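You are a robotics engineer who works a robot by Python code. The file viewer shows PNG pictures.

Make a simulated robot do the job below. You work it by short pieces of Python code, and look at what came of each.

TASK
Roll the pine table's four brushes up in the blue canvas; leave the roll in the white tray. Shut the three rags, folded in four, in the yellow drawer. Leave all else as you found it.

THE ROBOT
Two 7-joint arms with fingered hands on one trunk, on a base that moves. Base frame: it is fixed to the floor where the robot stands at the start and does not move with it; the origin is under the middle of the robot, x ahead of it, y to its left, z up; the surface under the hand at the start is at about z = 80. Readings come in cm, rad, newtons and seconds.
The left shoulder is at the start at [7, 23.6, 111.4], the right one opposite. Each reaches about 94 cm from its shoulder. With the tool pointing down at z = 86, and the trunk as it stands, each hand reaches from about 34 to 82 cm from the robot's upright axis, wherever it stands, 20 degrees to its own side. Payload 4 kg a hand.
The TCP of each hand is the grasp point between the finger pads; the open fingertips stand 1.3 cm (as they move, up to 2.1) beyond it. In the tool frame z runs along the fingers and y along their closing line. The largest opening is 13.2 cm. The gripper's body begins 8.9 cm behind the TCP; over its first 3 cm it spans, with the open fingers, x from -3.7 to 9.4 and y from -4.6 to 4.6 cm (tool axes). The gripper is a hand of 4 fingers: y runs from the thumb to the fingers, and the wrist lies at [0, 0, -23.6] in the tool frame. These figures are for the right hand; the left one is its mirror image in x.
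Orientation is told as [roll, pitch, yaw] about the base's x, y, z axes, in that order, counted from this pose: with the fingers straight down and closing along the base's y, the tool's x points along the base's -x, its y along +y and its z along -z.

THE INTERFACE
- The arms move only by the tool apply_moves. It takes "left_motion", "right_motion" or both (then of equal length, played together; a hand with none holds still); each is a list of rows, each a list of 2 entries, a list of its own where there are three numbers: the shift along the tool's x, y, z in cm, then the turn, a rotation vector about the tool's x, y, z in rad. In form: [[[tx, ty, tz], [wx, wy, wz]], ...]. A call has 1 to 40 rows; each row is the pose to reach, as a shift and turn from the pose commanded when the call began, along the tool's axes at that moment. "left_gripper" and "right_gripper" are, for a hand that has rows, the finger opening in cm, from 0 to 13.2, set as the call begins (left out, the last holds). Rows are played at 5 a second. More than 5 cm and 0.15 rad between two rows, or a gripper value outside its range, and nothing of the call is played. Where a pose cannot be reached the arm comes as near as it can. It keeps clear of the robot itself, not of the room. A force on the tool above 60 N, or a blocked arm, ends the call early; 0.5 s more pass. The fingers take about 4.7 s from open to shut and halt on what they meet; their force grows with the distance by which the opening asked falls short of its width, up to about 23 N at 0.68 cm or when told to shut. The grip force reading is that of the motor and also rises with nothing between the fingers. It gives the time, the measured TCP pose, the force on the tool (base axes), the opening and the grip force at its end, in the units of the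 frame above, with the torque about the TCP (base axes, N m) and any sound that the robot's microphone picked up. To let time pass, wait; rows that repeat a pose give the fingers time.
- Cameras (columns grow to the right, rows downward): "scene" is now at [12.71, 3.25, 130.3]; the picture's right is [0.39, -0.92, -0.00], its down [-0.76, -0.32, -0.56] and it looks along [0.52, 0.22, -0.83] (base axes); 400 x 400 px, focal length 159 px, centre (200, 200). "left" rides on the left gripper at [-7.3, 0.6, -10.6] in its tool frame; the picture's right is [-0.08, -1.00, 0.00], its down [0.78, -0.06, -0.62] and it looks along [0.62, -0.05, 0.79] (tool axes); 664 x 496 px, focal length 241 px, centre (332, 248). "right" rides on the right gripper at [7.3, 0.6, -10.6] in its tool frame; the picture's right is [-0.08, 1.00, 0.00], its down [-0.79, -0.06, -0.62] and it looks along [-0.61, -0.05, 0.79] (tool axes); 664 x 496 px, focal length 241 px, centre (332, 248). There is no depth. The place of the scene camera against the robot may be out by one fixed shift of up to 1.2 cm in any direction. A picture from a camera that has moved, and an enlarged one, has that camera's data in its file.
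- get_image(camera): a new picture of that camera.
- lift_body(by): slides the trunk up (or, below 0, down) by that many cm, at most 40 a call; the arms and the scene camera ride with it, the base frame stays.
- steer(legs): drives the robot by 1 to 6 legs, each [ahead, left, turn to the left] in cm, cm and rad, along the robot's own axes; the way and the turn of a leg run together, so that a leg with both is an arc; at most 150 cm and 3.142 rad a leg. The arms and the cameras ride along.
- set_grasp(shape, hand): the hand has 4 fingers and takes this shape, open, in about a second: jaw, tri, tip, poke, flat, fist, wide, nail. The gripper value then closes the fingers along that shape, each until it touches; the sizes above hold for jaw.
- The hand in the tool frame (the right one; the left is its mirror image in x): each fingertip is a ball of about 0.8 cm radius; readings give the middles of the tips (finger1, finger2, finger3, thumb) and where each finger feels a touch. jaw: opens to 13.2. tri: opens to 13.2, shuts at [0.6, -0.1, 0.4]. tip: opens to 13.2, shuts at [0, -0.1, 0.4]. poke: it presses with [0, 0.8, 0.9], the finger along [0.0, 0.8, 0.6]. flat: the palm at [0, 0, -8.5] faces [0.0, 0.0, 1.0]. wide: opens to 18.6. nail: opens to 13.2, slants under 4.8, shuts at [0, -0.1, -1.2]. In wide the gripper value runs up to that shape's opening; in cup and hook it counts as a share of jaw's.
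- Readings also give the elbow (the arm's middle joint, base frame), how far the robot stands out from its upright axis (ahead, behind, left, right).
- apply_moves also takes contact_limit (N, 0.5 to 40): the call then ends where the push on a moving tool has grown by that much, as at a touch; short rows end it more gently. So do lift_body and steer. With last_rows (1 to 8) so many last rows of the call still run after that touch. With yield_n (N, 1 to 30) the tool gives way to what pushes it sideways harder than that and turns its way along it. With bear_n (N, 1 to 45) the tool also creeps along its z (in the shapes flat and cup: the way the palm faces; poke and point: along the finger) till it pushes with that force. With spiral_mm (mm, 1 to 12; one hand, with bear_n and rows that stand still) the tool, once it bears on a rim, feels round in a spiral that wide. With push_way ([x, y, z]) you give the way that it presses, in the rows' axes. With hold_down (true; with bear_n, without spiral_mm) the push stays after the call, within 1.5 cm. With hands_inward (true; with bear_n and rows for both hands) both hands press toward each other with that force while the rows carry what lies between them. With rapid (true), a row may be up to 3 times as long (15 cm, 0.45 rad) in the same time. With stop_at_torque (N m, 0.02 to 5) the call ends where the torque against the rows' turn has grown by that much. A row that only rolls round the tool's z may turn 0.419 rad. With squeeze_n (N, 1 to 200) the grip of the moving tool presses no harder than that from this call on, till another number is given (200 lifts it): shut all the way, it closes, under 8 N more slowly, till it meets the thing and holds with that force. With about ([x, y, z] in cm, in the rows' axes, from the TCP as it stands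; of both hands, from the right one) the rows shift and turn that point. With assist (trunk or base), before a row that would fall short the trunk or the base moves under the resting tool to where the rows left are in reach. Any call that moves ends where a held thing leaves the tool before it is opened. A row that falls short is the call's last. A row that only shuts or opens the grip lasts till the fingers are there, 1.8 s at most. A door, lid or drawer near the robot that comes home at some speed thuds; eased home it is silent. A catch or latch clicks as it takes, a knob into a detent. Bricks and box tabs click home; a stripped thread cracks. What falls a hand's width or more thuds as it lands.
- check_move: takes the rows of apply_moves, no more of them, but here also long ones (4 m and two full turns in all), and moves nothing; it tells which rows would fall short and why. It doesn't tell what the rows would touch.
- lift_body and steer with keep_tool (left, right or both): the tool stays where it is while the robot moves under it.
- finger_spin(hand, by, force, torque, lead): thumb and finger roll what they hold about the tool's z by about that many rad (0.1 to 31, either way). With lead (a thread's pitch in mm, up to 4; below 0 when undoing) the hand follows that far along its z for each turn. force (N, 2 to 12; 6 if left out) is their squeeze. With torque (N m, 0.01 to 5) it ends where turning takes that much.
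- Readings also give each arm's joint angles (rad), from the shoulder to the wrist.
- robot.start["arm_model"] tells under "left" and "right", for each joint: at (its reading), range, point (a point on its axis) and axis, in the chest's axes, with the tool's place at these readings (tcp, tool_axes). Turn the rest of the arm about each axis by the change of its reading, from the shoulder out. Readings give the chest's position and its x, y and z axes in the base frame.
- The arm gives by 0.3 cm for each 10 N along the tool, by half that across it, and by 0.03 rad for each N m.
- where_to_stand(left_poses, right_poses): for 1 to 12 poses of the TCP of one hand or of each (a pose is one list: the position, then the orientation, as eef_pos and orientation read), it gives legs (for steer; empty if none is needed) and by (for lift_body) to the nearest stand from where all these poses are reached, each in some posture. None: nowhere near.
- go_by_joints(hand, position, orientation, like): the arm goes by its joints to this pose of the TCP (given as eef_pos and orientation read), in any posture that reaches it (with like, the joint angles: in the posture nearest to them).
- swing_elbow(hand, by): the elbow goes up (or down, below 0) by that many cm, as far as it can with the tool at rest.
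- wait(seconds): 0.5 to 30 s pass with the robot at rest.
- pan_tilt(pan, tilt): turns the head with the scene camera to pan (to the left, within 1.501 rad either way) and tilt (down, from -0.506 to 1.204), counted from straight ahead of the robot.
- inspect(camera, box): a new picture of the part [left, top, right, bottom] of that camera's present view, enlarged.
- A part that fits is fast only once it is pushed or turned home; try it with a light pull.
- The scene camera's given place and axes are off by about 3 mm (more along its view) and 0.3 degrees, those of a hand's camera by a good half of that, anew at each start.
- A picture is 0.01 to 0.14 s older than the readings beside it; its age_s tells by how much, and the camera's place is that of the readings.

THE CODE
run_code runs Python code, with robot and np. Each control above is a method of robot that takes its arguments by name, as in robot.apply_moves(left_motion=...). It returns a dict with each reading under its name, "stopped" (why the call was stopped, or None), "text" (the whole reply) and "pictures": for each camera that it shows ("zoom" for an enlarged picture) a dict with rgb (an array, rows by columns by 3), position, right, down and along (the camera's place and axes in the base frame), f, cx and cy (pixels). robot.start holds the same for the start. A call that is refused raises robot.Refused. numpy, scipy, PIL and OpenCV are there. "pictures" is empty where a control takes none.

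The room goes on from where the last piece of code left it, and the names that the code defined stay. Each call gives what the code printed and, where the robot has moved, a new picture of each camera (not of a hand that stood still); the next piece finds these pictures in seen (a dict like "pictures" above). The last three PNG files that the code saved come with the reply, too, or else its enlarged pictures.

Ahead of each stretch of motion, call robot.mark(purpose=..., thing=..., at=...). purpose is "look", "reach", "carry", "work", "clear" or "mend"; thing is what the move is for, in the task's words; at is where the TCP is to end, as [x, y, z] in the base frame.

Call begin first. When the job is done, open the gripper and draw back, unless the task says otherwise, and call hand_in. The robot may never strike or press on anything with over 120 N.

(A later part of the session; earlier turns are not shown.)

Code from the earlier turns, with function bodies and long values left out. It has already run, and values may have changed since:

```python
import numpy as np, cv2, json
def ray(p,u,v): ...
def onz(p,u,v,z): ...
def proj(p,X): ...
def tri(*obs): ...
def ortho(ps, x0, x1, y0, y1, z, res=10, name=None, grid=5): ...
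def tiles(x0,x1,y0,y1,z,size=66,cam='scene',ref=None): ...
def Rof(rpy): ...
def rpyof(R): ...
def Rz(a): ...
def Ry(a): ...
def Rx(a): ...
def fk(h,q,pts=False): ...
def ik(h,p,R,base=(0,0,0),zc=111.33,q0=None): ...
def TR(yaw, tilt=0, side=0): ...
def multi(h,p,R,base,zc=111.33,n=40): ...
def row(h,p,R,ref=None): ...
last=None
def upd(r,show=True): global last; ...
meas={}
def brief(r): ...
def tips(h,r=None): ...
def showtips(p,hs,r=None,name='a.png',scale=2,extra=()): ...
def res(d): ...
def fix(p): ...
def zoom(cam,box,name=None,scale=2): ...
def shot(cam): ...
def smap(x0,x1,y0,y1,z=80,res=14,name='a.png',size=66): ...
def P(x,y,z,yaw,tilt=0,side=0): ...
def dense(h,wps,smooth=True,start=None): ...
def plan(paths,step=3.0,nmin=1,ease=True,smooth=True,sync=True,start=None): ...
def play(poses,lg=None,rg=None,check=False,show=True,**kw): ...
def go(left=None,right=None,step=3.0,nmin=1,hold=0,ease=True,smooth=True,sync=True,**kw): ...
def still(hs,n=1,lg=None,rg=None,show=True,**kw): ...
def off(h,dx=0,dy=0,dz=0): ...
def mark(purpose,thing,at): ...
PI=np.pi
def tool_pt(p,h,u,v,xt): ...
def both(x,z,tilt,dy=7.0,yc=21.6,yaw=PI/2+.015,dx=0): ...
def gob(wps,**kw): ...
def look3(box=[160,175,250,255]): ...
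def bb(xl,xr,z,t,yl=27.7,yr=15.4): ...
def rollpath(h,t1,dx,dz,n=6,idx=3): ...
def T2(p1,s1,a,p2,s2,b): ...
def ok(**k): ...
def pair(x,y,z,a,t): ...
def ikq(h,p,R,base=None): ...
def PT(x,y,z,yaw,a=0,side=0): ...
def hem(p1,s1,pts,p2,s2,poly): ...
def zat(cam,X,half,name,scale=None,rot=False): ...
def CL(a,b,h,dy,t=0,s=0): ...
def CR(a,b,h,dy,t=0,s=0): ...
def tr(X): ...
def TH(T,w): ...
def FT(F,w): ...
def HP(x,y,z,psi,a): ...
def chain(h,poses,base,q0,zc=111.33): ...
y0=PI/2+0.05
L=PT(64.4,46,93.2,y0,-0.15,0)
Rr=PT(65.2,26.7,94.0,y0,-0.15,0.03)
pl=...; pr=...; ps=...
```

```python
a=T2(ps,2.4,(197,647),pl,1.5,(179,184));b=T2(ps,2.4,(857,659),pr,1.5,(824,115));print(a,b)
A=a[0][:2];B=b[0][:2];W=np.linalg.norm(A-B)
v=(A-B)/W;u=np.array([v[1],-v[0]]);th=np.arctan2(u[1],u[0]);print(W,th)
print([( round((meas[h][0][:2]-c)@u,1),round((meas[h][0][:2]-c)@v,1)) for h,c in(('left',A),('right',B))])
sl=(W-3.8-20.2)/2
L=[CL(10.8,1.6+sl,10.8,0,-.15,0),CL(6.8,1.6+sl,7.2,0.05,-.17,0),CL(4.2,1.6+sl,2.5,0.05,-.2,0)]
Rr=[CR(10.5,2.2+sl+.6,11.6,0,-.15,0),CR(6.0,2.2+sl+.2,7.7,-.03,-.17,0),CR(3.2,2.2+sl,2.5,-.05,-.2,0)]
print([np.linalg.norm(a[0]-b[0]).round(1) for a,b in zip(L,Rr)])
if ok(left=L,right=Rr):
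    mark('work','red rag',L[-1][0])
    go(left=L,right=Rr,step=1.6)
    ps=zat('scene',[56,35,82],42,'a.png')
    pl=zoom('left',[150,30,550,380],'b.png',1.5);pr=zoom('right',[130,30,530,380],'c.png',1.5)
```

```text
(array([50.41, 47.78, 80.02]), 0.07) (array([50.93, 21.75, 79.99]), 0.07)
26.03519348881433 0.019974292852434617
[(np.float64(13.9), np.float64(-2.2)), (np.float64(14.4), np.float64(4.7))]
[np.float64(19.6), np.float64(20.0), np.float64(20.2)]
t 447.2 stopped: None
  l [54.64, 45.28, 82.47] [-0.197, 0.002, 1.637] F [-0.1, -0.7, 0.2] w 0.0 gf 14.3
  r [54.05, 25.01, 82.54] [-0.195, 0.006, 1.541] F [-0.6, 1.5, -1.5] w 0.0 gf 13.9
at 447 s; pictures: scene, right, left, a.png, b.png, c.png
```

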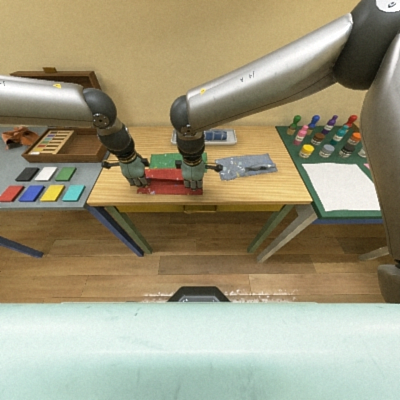

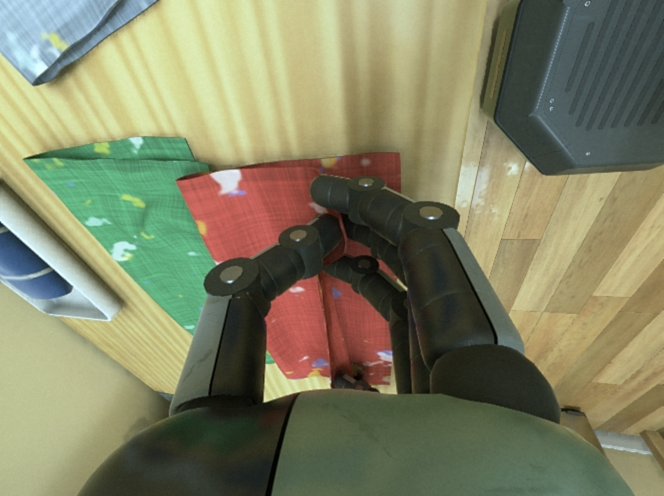

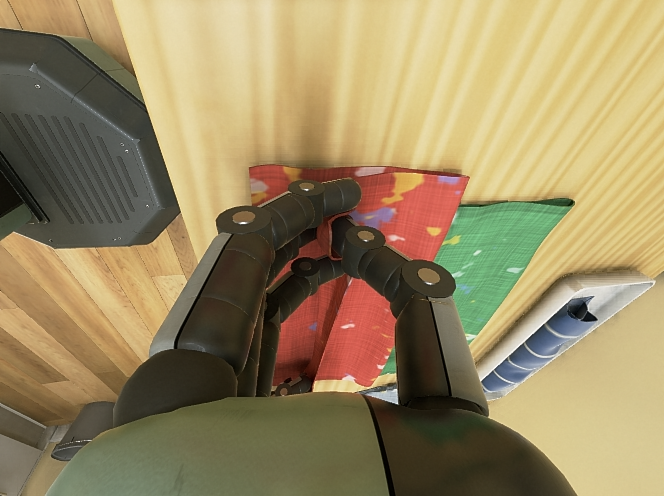

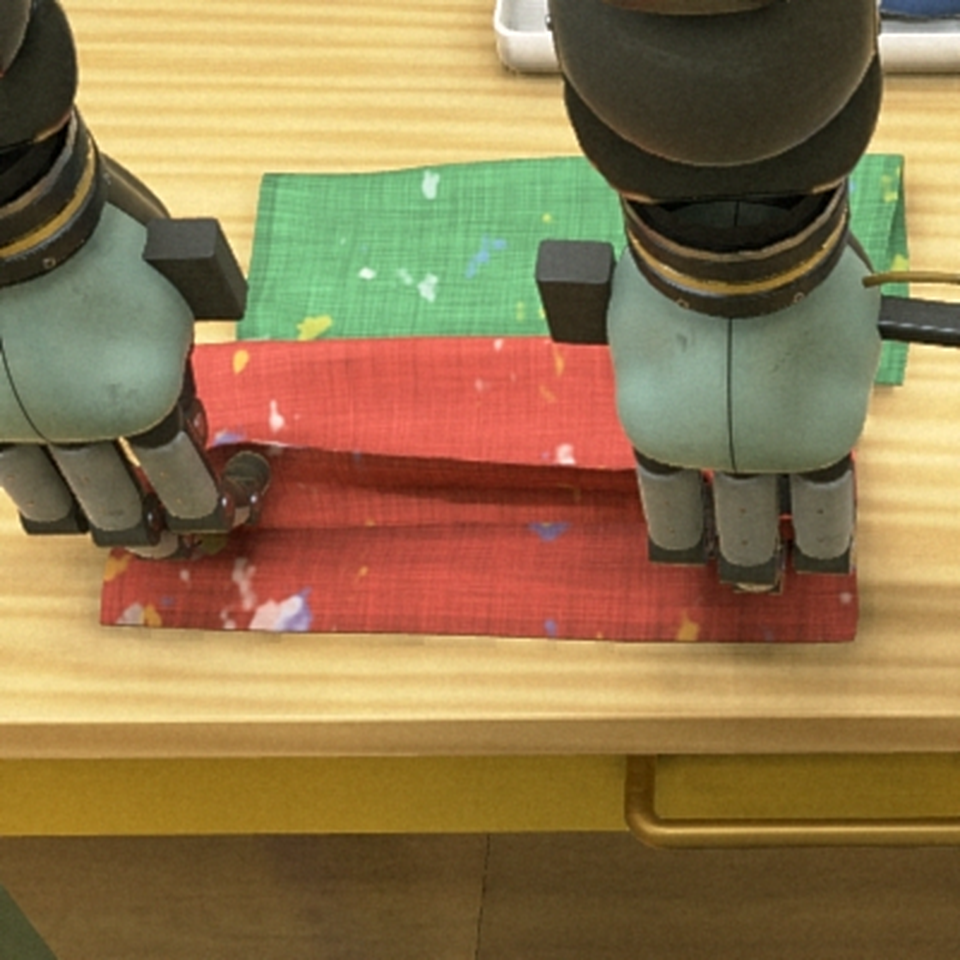

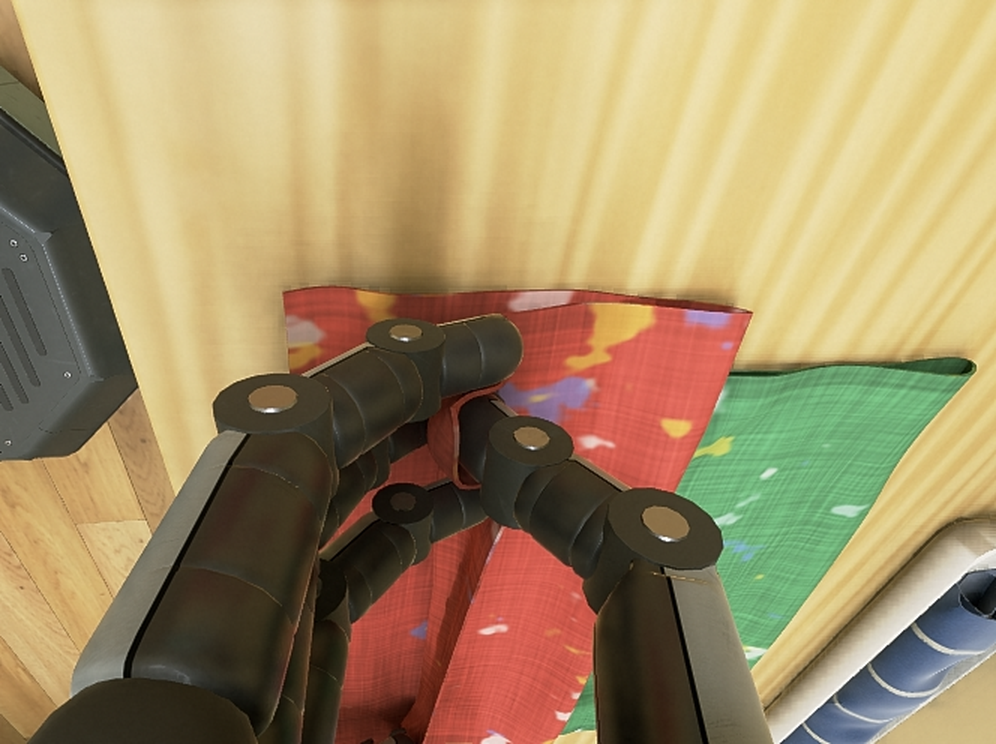

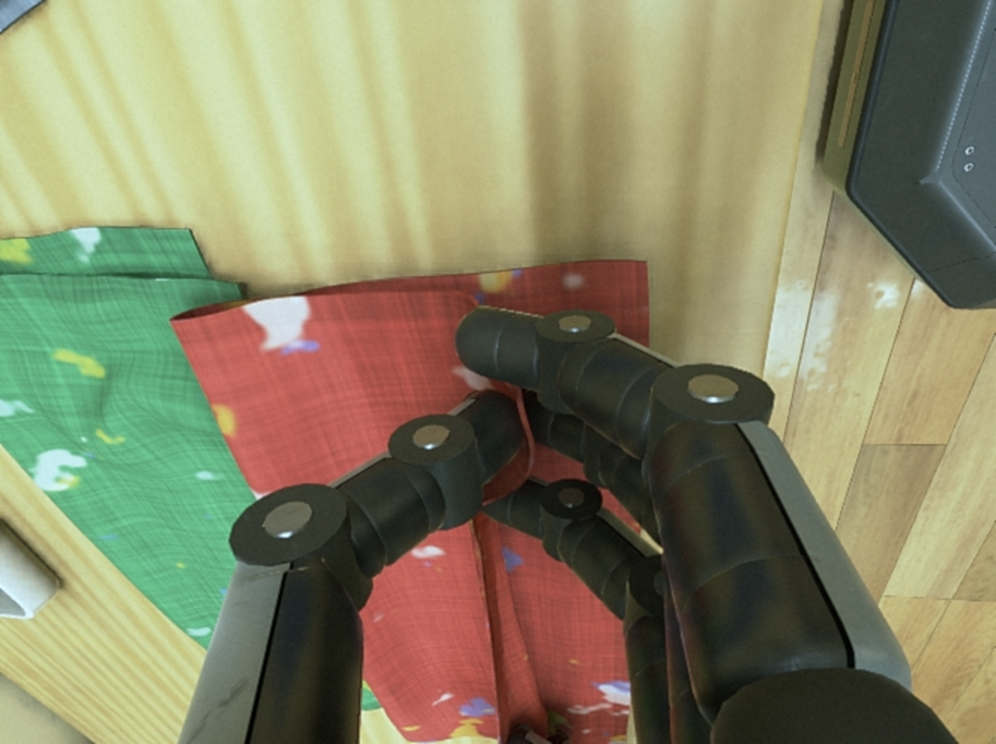

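```python
fl=onz(pl,752/1.5,313/1.5,80.6);fr=onz(pr,172/1.5,320/1.5,81.0);a=onz(pl,283/1.5,291/1.5,80);b=onz(pr,647/1.5,261/1.5,80)
dl,dr=(fl-a)[:2]@u,(fr-b)[:2]@u;print(dl,dr,a,b)
L=[CL(3.2,1.6+sl,4.4,0.05,-.2,0),CL(1.5,2,10,0,-.1,0),PT(52,45,94,PI/2,0,-0.05)]
Rr=[CR(2.2,2.2+sl,4.4,-.05,-.2,0),CR(-3,1,8,0,-.2,0.15),PT(40,17,86,PI/2,-0.15,0.55)]
if min(dl,dr)>11.5 and max(dl,dr)<13.8 and ok(left=L,right=Rr):
    mark('clear','red rag',L[-1][0])
    still(['left','right'],n=5,lg=3.4,rg=3.4)
    go(left=L,right=Rr,step=2.2)
    smap(42,80,16,56,80.3,22,'a.png')
    pr=zat('right',[49,22.5,71.5],150,'b.png');ps=zat('scene',[49,22.5,72],22,'c.png')
```

```text
12.79304392687522 13.122548991111524 [50.31 47.57 80.  ] [50.7  21.69 80.  ]
t 449.2 stopped: None
  l [54.66, 45.29, 82.48] [-0.197, 0.002, 1.637] F [0.0, 0.3, 0.0] w 3.33 gf 0.0
  r [54.07, 24.99, 82.56] [-0.195, 0.006, 1.541] F [-0.5, 0.6, -1.3] w 3.43 gf 0.0
t 452.2 stopped: None
  l [51.97, 44.89, 93.97] [-0.003, 0.045, 1.572] F [0.0, 0.3, 0.1] w 3.33 gf 0.1
  r [39.96, 16.81, 85.85] [-0.178, -0.546, 1.667] F [-1.2, -0.9, -1.0] w 3.43 gf 0.0
at 452 s; pictures: scene, right, left, a.png, b.png, c.png
```

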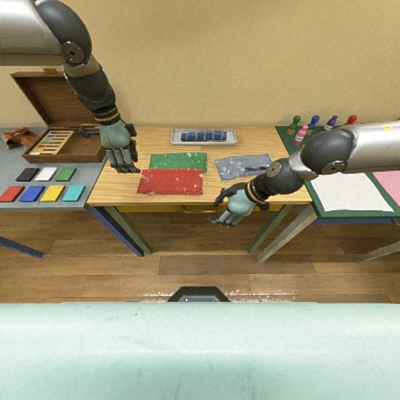

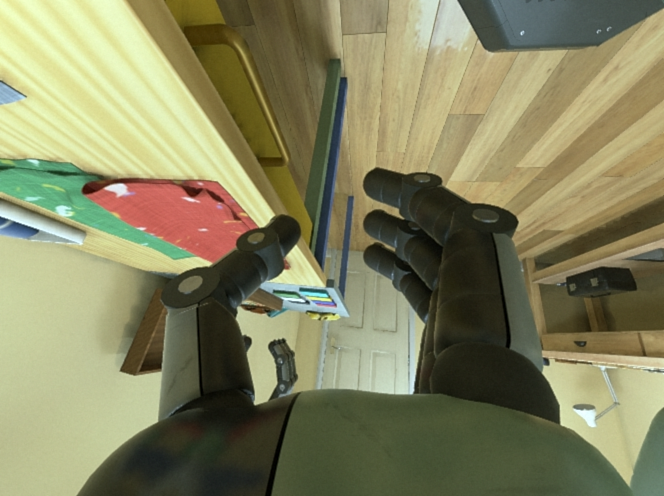

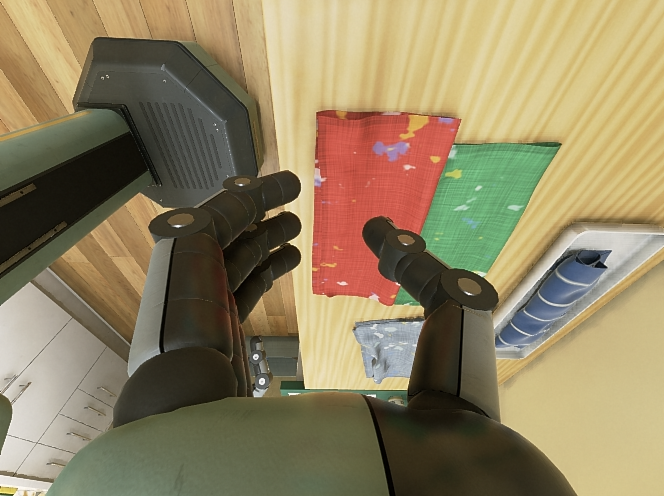

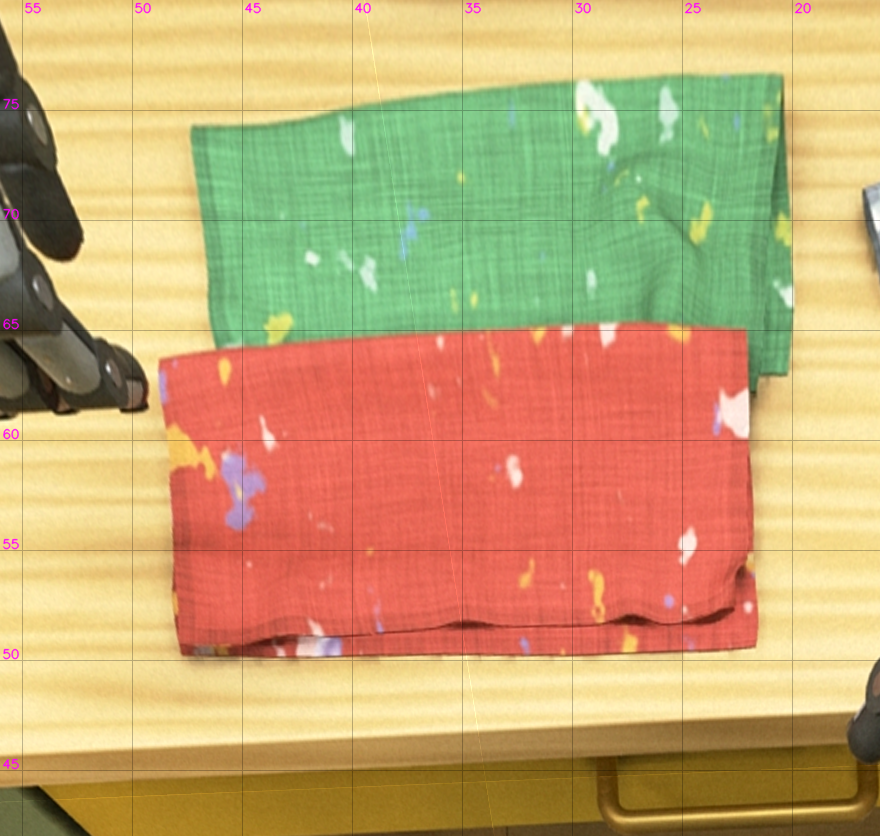

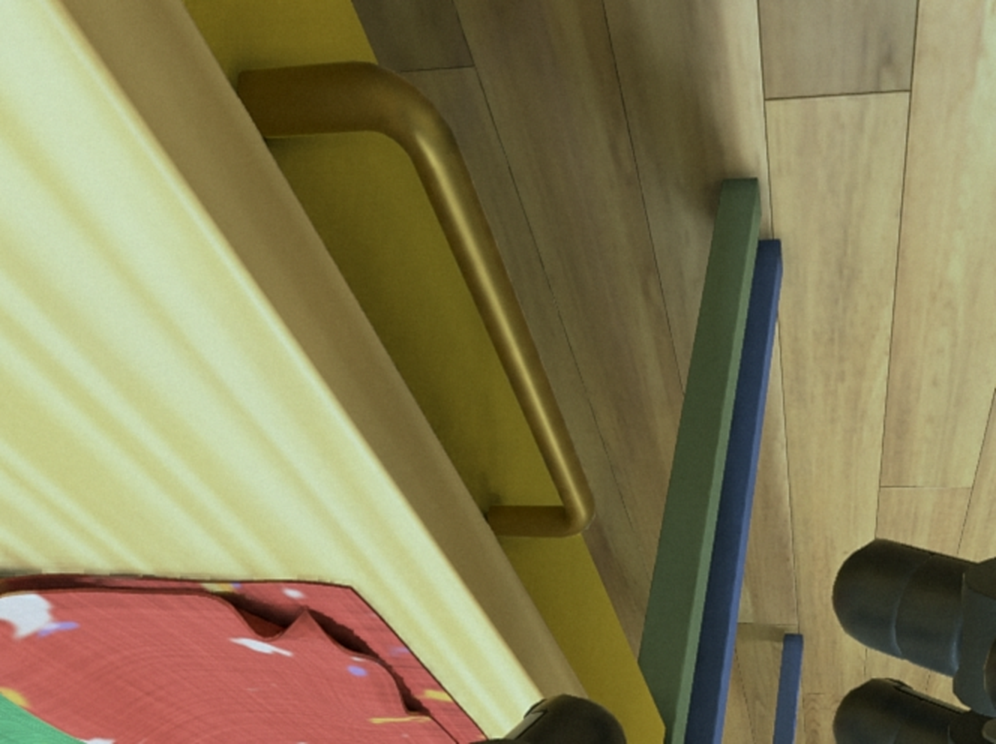

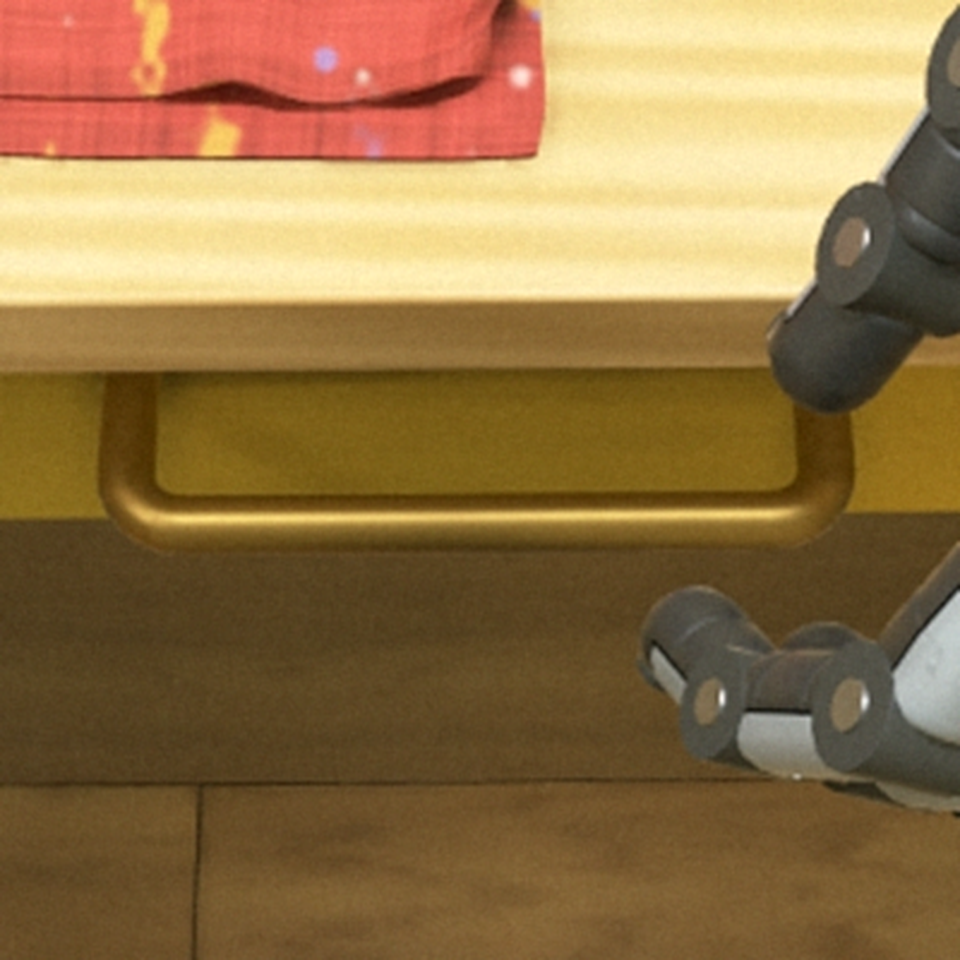

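```python
h1=T2(ps,2.4,(812,506),pr,1.5,(405,112));h2=T2(ps,2.4,(140,510),pr,1.5,(576,517));print(h1,h2)
hz=(h1[0][2]+h2[0][2])/2
print('post base',onz(pr,490/1.5,518/1.5,hz),'post r',onz(pr,250/1.5,100/1.5,hz))
o,d=ray(ps,480/2.4,516/2.4);print('panel bottom edge',[(o+d*(x-o[0])/d[0]).round(1) for x in(52,52.5,53)])
o,d=ray(pr,382/1.5,65/1.5);print('panel bottom (r)',[(o+d*(x-o[0])/d[0]).round(1) for x in(52,52.5,53)])
print('table edge',onz(ps,480/2.4,301/2.4,79.9));o,d=ray(ps,480/2.4,368/2.4);print((o+d*(47.7-o[0])/d[0]).round(1))
print(last['right_joint angles'],last['right_elbow'])
```

```text
(array([49.01, 15.99, 71.13]), 0.04) (array([48.41, 29.33, 71.08]), 0.02)
post base [51.87 29.58 71.1 ] post r [52.54 15.74 71.1 ]
panel bottom edge [array([52. , 22.7, 65.4]), array([52.5, 22.7, 64.6]), array([53. , 22.8, 63.8])]
panel bottom (r) [array([52. , 18. , 65.5]), array([52.5, 18.4, 64.6]), array([53. , 18.9, 63.6])]
table edge [47.65 22.54 79.9 ]
[47.7 22.5 77.7]
[2.033, 0.888, -2.089, 2.433, -0.698, -0.044, -0.082] [30.91, -26.22, 120.9]
at 452 s; pictures: none, as the robot has not moved
```

```python
nn=np.array([np.cos(0.047),np.sin(0.047),0]);bar=np.array([48.65,22.6,71.1])
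def HG(s,psi=0.7,a=-1.45,dz=0):
    R=HP(0,0,0,psi,a)[1];return (bar+nn*(0.9-s)-0.45*R[:,2]+[0,0,dz],R)
for psi in (0.55,0.7,0.85):
    w=[PT(40,19,78,PI/2+0.4,-0.75,0.3),HG(6,psi,-1.4,0.5),HG(0,psi),HG(24,psi)]
    print(psi,ok(right=w[:3]),ok(right=w))
```

```text
0.55 True True
0.7 True True
0.85 True True
at 452 s; pictures: scene
```

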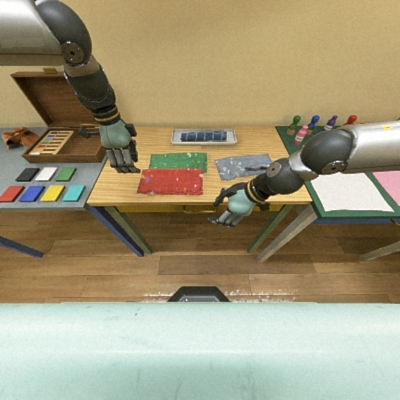

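```python
HPTS=np.array([[0,-6.8,-3.5],[0,-3.4,0.4],[0,-5,-9],[-4,-5,-9],[2.3+.9,6.6,-3.5],[-2.3-.9,6.6,-3.5],[3.1,2.3,0.5],[9.4,2.5,-8.9],[9.4,-2,-8.9],[10,0,-13],[4,4.6,-9],[4,-4.6,-9]])
def clear_table(h,w):
    ps_=plan({h:w},2.0)[h];worst=99
    for p,R in ps_:
        Q=HPTS*[1 if h=='right' else -1,1,1]@R.T+p
        e=Q[:,0]-(47.65-0.047*(Q[:,1]-22.5))
        d_top=np.hypot(np.minimum(e,0),np.maximum(np.maximum(77.7-Q[:,2],Q[:,2]-79.9),0))
        d_pan=np.where((Q[:,2]<78)&(Q[:,2]>64),4.55-e,99)
        worst=min(worst,d_top.min(),d_pan.min())
    return round(worst,2)
w=[PT(40,19,78,PI/2+0.35,-0.75,0.3),HG(6,0.6,-1.4,0.4),HG(2.5,0.6),HG(0,0.6)]
print(clear_table('right',w))
if clear_table('right',w)>0.3 and ok(right=w):
    mark('reach','yellow drawer',w[-1][0])
    go(right=w[:3],step=2.5,rg=3.0)
    print(tips('right').round(1),last['right_joint angles'],last['right_elbow'])
    pr=zoom('right',[150,80,510,350],'b.png',1.5);ps=zat('scene',[46,20,72],35,'a.png')
```

```text
0.66
t 457.2 stopped: None
  l [51.95, 44.91, 94.0] [-0.003, 0.045, 1.572] F [0.3, 0.6, 0.0] w 3.33 gf 0.0
  r [46.81, 22.26, 71.13] [-1.454, 0.002, 2.211] F [-3.9, 0.5, -2.7] w 2.96 gf 0.0
[[48.3 20.5 68.8]
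 [47.  22.4 68.8]
 [45.6 24.3 68.8]
 [47.4 22.7 73.6]] [-0.218, 0.522, -0.759, 1.986, 0.244, -0.061, -2.915] [3.81, -17.6, 80.51]
at 457 s; pictures: scene, right, b.png, a.png
```

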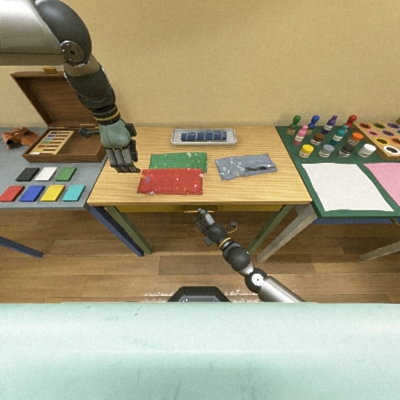

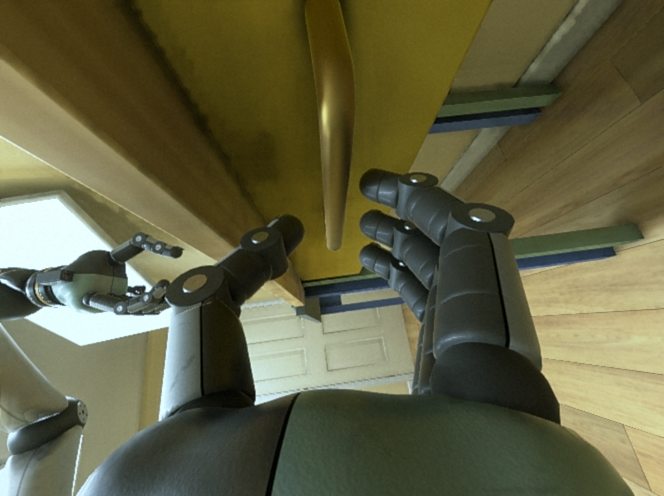

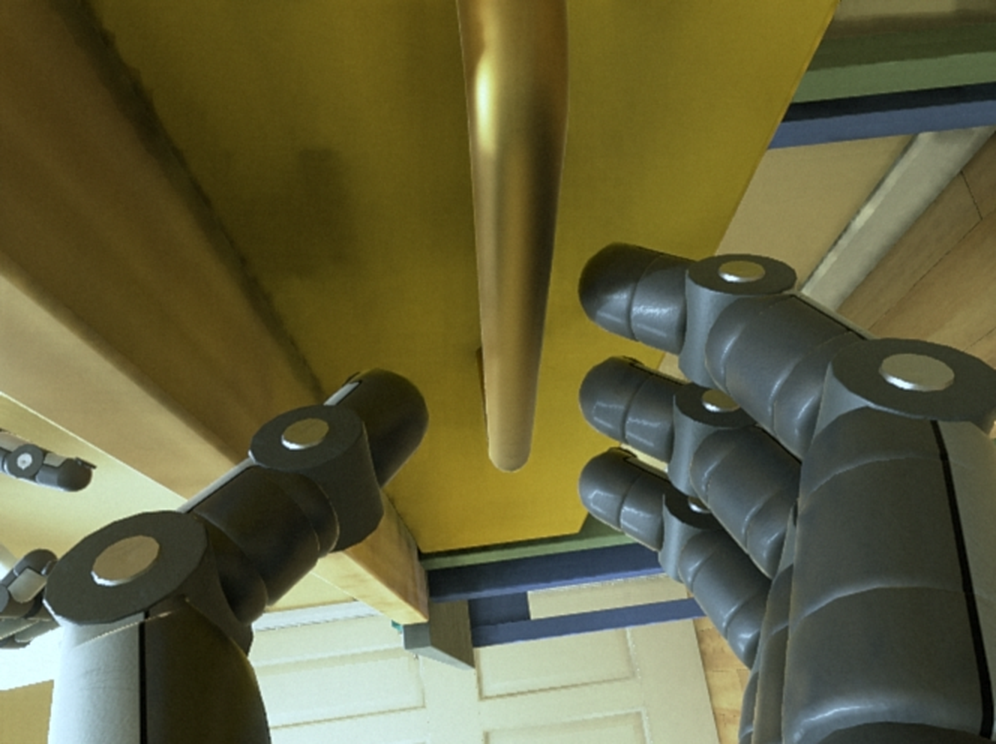

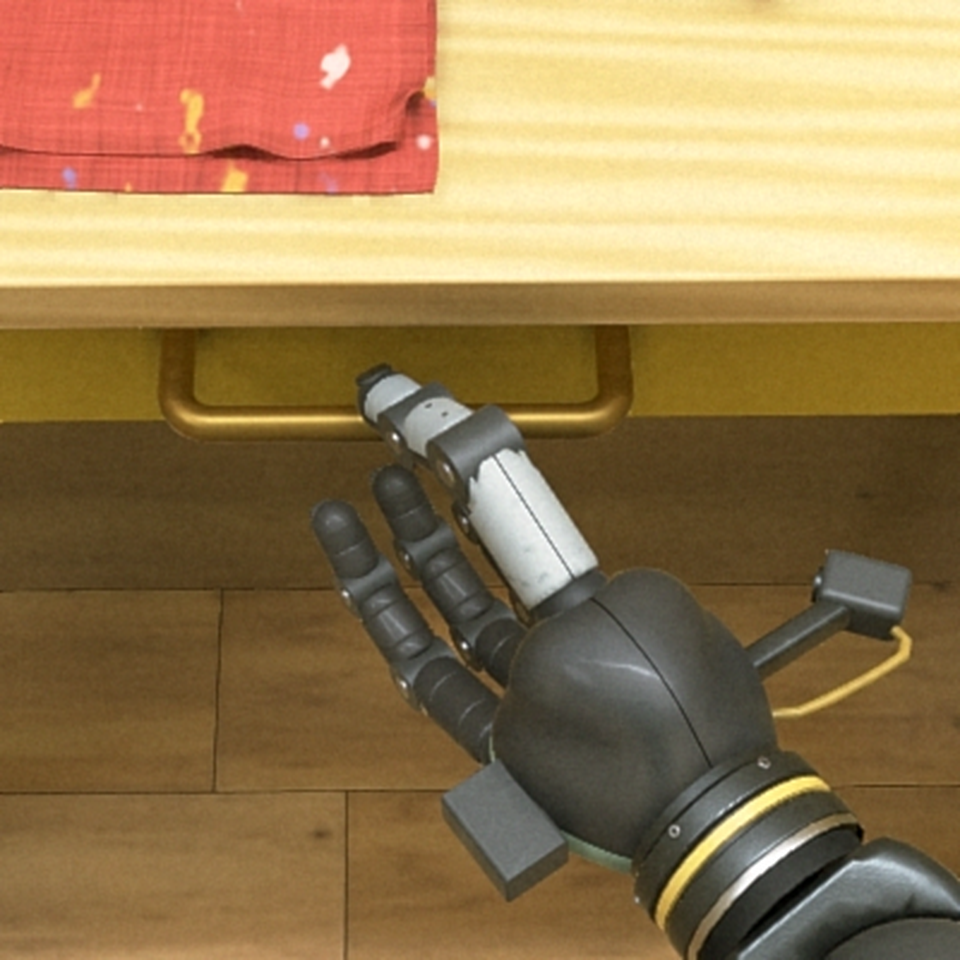

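```python
if ok(right=[HG(-0.15,0.6),HG(25,0.6)]):
    go(right=HG(-0.15,0.6),step=1.3,contact_limit=8)
    still(['right'],n=6,rg=0,squeeze_n=200)
    print(tips('right').round(1))
    mark('work','yellow drawer',HG(25,0.6)[0])
    go(right=HG(6,0.6),step=1.0,contact_limit=40)
    ps=zat('scene',[42,22,72],70,'a.png')
```

```text
t 458.8 stopped: None
  l [51.95, 44.9, 94.01] [-0.003, 0.045, 1.572] F [0.4, 0.2, 0.0] w 3.33 gf 0.1
  r [49.31, 22.41, 71.23] [-1.451, 0.002, 2.221] F [-4.1, 0.6, -3.0] w 2.96 gf 0.0
t 461.3 stopped: None
  l [51.97, 44.92, 94.0] [-0.003, 0.047, 1.572] F [0.2, 0.3, 0.1] w 3.33 gf 0.1
  r [49.41, 22.47, 71.16] [-1.449, 0.005, 2.22] F [-0.9, 1.9, -2.6] w 0.1 gf 22.7
   | right_touch: [[2.08, 1.13, -2.19], -, [-2.28, 0.93, 0.38], -]
[[50.8 20.7 71.7]
 [49.8 22.8 70.3]
 [48.3 24.5 69.6]
 [49.5 22.6 71.5]]
t 464.4 stopped: None
  l [52.04, 44.96, 93.95] [-0.003, 0.047, 1.572] F [0.3, 0.2, -0.1] w 3.33 gf 0.1
  r [43.89, 22.11, 71.21] [-1.454, 0.002, 2.218] F [12.9, 5.2, -2.8] w 0.0 gf 23.2
   | right_touch: [[2.05, 1.27, -1.87], -, [-2.26, 0.99, 0.47], [-0.14, 0.09, 0.04]]
at 464 s; pictures: scene, right, a.png
```

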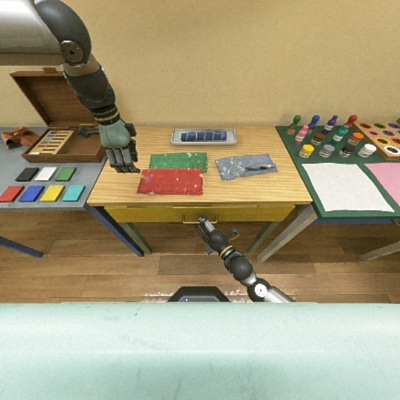

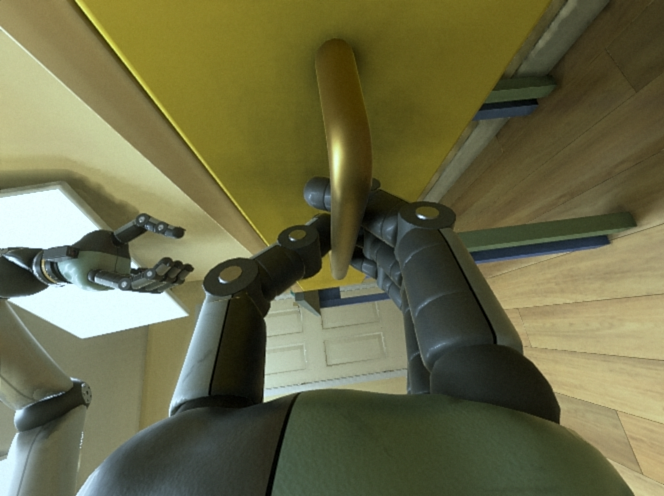

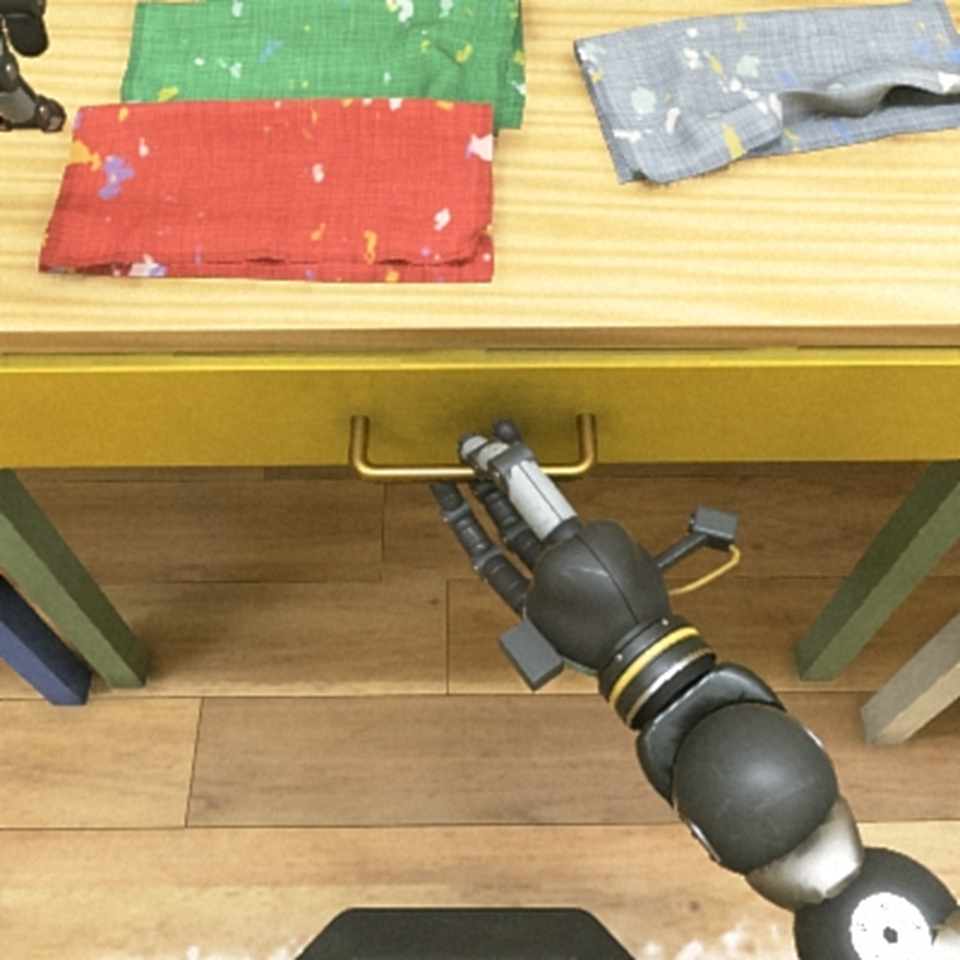

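```python
if ok(right=HG(24.5,0.6)):
    go(right=HG(24.5,0.6),step=1.2,contact_limit=16)
    print(last['right_joint angles'],last['right_elbow'],last['chest position'])
    ps=zat('scene',[38,22,72],110,'a.png')
```

```text
t 472.5 stopped: None
  l [52.03, 44.92, 93.98] [-0.003, 0.047, 1.572] F [0.1, 0.1, -0.1] w 3.33 gf 0.1
  r [24.76, 21.24, 71.44] [-1.455, 0.002, 2.213] F [13.0, 3.7, -2.5] w 0.0 gf 22.9
   | right_touch: [[2.07, 1.22, -1.87], -, [-2.32, 0.9, 0.53], [-0.21, 0.13, 0.0]]
[0.232, 0.653, -2.161, 2.094, 1.442, 0.045, -3.012] [13.49, -20.8, 82.7] [0.1, 21.33, 111.44]
at 472 s; pictures: scene, right, a.png
```

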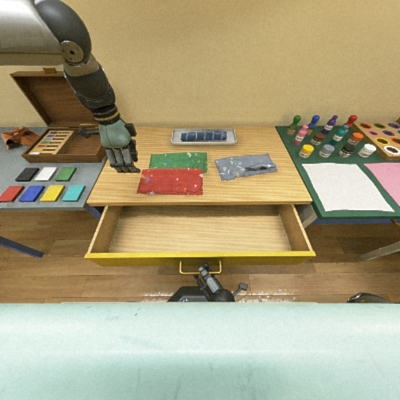

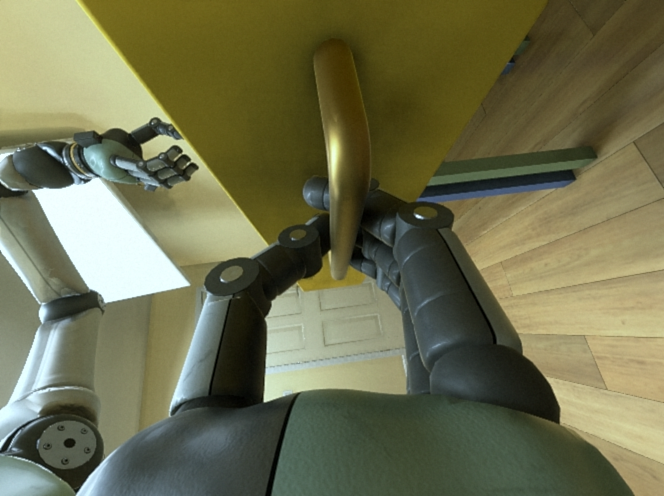

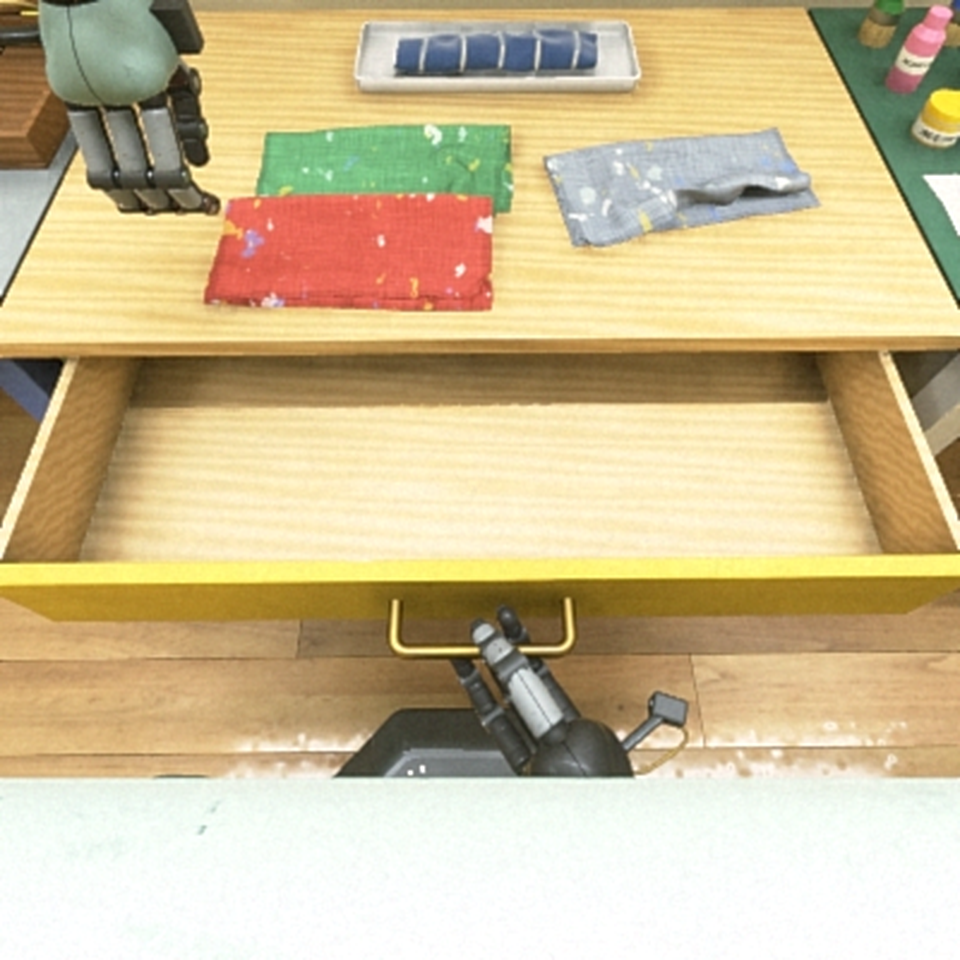

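```python
pd=ps
for nm,uv in [('Ltop',(78,360)),('Ltop',(3,560)),('Rtop',(879,352)),('Rtop',(955,548))]: print(nm,onz(pd,uv[0]/2.4,uv[1]/2.4,76.6).round(1))
for nm,uv in [('Lfl',(140,360)),('Lfl',(78,560)),('Rfl',(815,354)),('Rfl',(884,552))]: print(nm,[onz(pd,uv[0]/2.4,uv[1]/2.4,z).round(1) for z in(66,67)])
print('panel top inner',onz(pd,480/2.4,559/2.4,77.3).round(1),'outer',onz(pd,480/2.4,579/2.4,77.3).round(1))
L=[PT(55,40,90,0.6,0.0),PT(57,35.3,85.5,0.04,0.012),PT(57,35.1,82.0,0.04,0.012)]
if ok(left=L):
    mark('reach','red rag',[57,35.1,81.5])
    go(left=L,step=2.6,lg=5.2)
    print(tips('left').round(1))
    pl=zoom('left',[60,20,604,400],'b.png',1.5);ps=zat('scene',[57,35,82],40,'a.png')
```

```text
Ltop [46.1 59.4 76.6]
Ltop [27.9 58.3 76.6]
Rtop [ 50.1 -14.3  76.6]
Rtop [ 31.9 -14.9  76.6]
Lfl [array([52.9, 60.2, 66. ]), array([52.3, 59.6, 67. ])]
Lfl [array([31.1, 58.8, 66. ]), array([30.8, 58.2, 67. ])]
Rfl [array([ 56.9, -14.2,  66. ]), array([ 56.2, -13.6,  67. ])]
Rfl [array([ 35. , -15.4,  66. ]), array([ 34.6, -14.8,  67. ])]
panel top inner [29.3 21.8 77.3] outer [27.8 21.7 77.3]
t 477.5 stopped: None
  l [56.92, 35.18, 82.0] [0.012, 0.002, 0.042] F [0.2, 0.2, 0.0] w 5.1 gf 0.0
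  r [24.72, 21.24, 71.41] [-1.454, -0.001, 2.215] F [12.3, 3.9, -2.9] w 0.0 gf 22.8
   | right_touch: [[2.08, 1.05, -1.92], -, [-2.29, 0.87, 0.53], [-0.17, 0.08, -0.1]]
[[59.1 38.7 81.6]
 [56.8 38.6 81.5]
 [54.5 38.3 81.5]
 [57.1 31.7 81.5]]
at 478 s; pictures: scene, left, b.png, a.png
```

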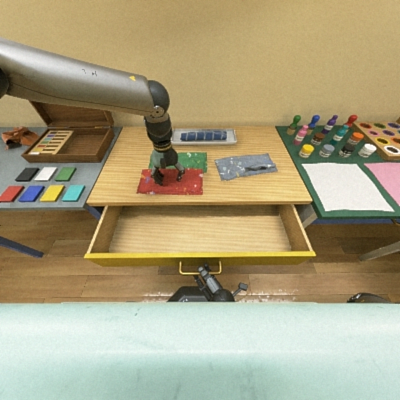

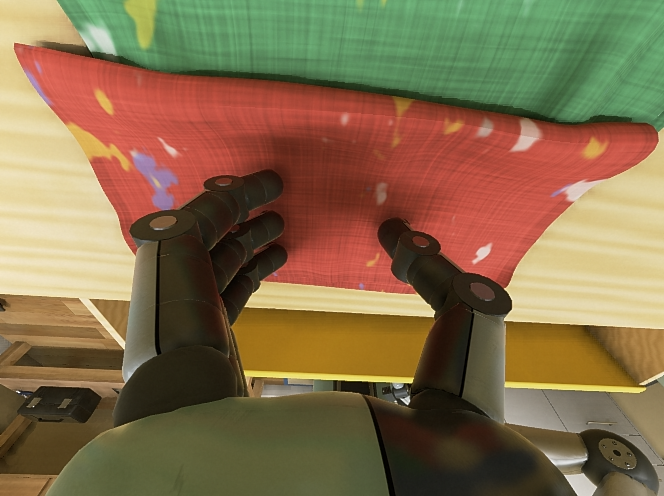

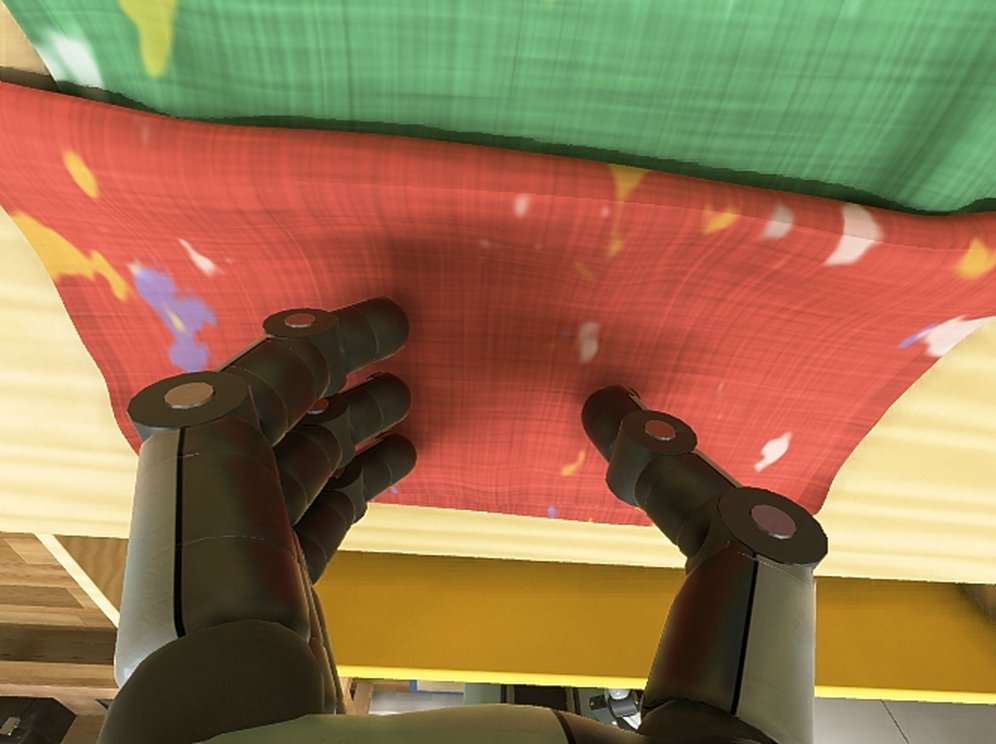

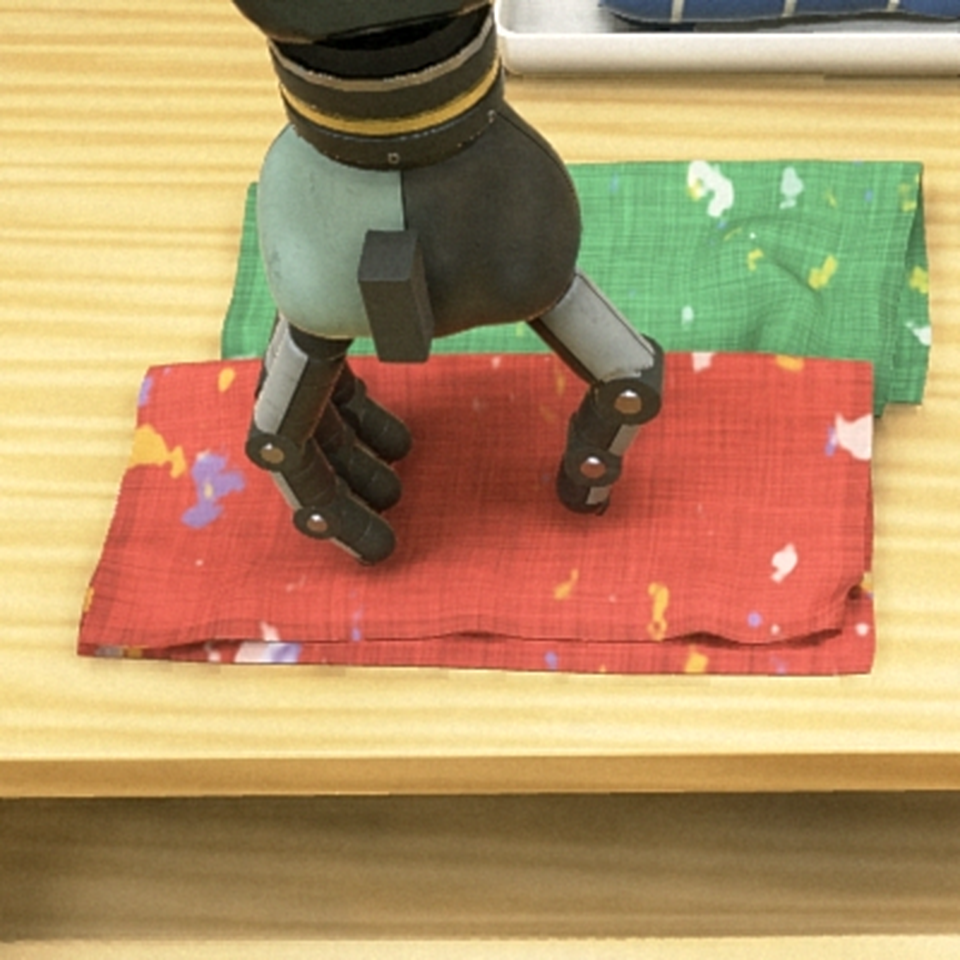

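```python
go(left=off('left',0,0,-0.45),nmin=1,ease=False,contact_limit=5)
still(['left'],n=3,bear_n=5)
still(['left'],n=10,lg=1.2,bear_n=5)
print(tips('left').round(1))
pl=zoom('left',[60,20,604,400],'b.png',1.5);ps=zat('scene',[57,35,82],40,'a.png')
```

```text
t 478.3 stopped: None
  l [56.89, 35.17, 81.49] [0.012, 0.002, 0.042] F [0.1, 0.2, 0.1] w 5.1 gf 0.1
  r [24.72, 21.24, 71.4] [-1.454, -0.001, 2.215] F [12.0, 4.0, -2.7] w 0.0 gf 23.0
   | right_touch: [[2.09, 1.09, -1.9], -, [-2.25, 0.85, 0.48], [-0.16, 0.12, -0.14]]
t 479.0 stopped: None
  l [56.93, 35.14, 81.34] [0.012, 0.0, 0.044] F [0.2, 0.6, 7.4] w 5.1 gf 0.1
  r [24.71, 21.23, 71.41] [-1.454, -0.001, 2.215] F [13.0, 4.4, -3.5] w 0.0 gf 23.0
   | right_touch: [[2.18, 1.13, -1.92], [-0.11, 0.59, 0.07], [-2.4, 0.8, 0.46], [-0.2, 0.0, -0.21]]
t 482.6 stopped: None
  l [56.96, 35.11, 81.28] [0.012, 0.002, 0.042] F [-1.1, 0.5, 5.2] w 0.92 gf 0.1
  r [24.67, 21.22, 71.4] [-1.454, -0.001, 2.215] F [11.4, 4.3, -5.0] w 0.0 gf 23.1
   | right_touch: [[2.12, 1.13, -1.89], -, [-2.31, 0.89, 0.63], [-0.21, 0.05, 0.05]]
[[59.2 36.2 80.8]
 [56.9 36.3 80.7]
 [54.6 36.  80.9]
 [56.9 34.  81.1]]
at 483 s; pictures: scene, left, b.png, a.png
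```

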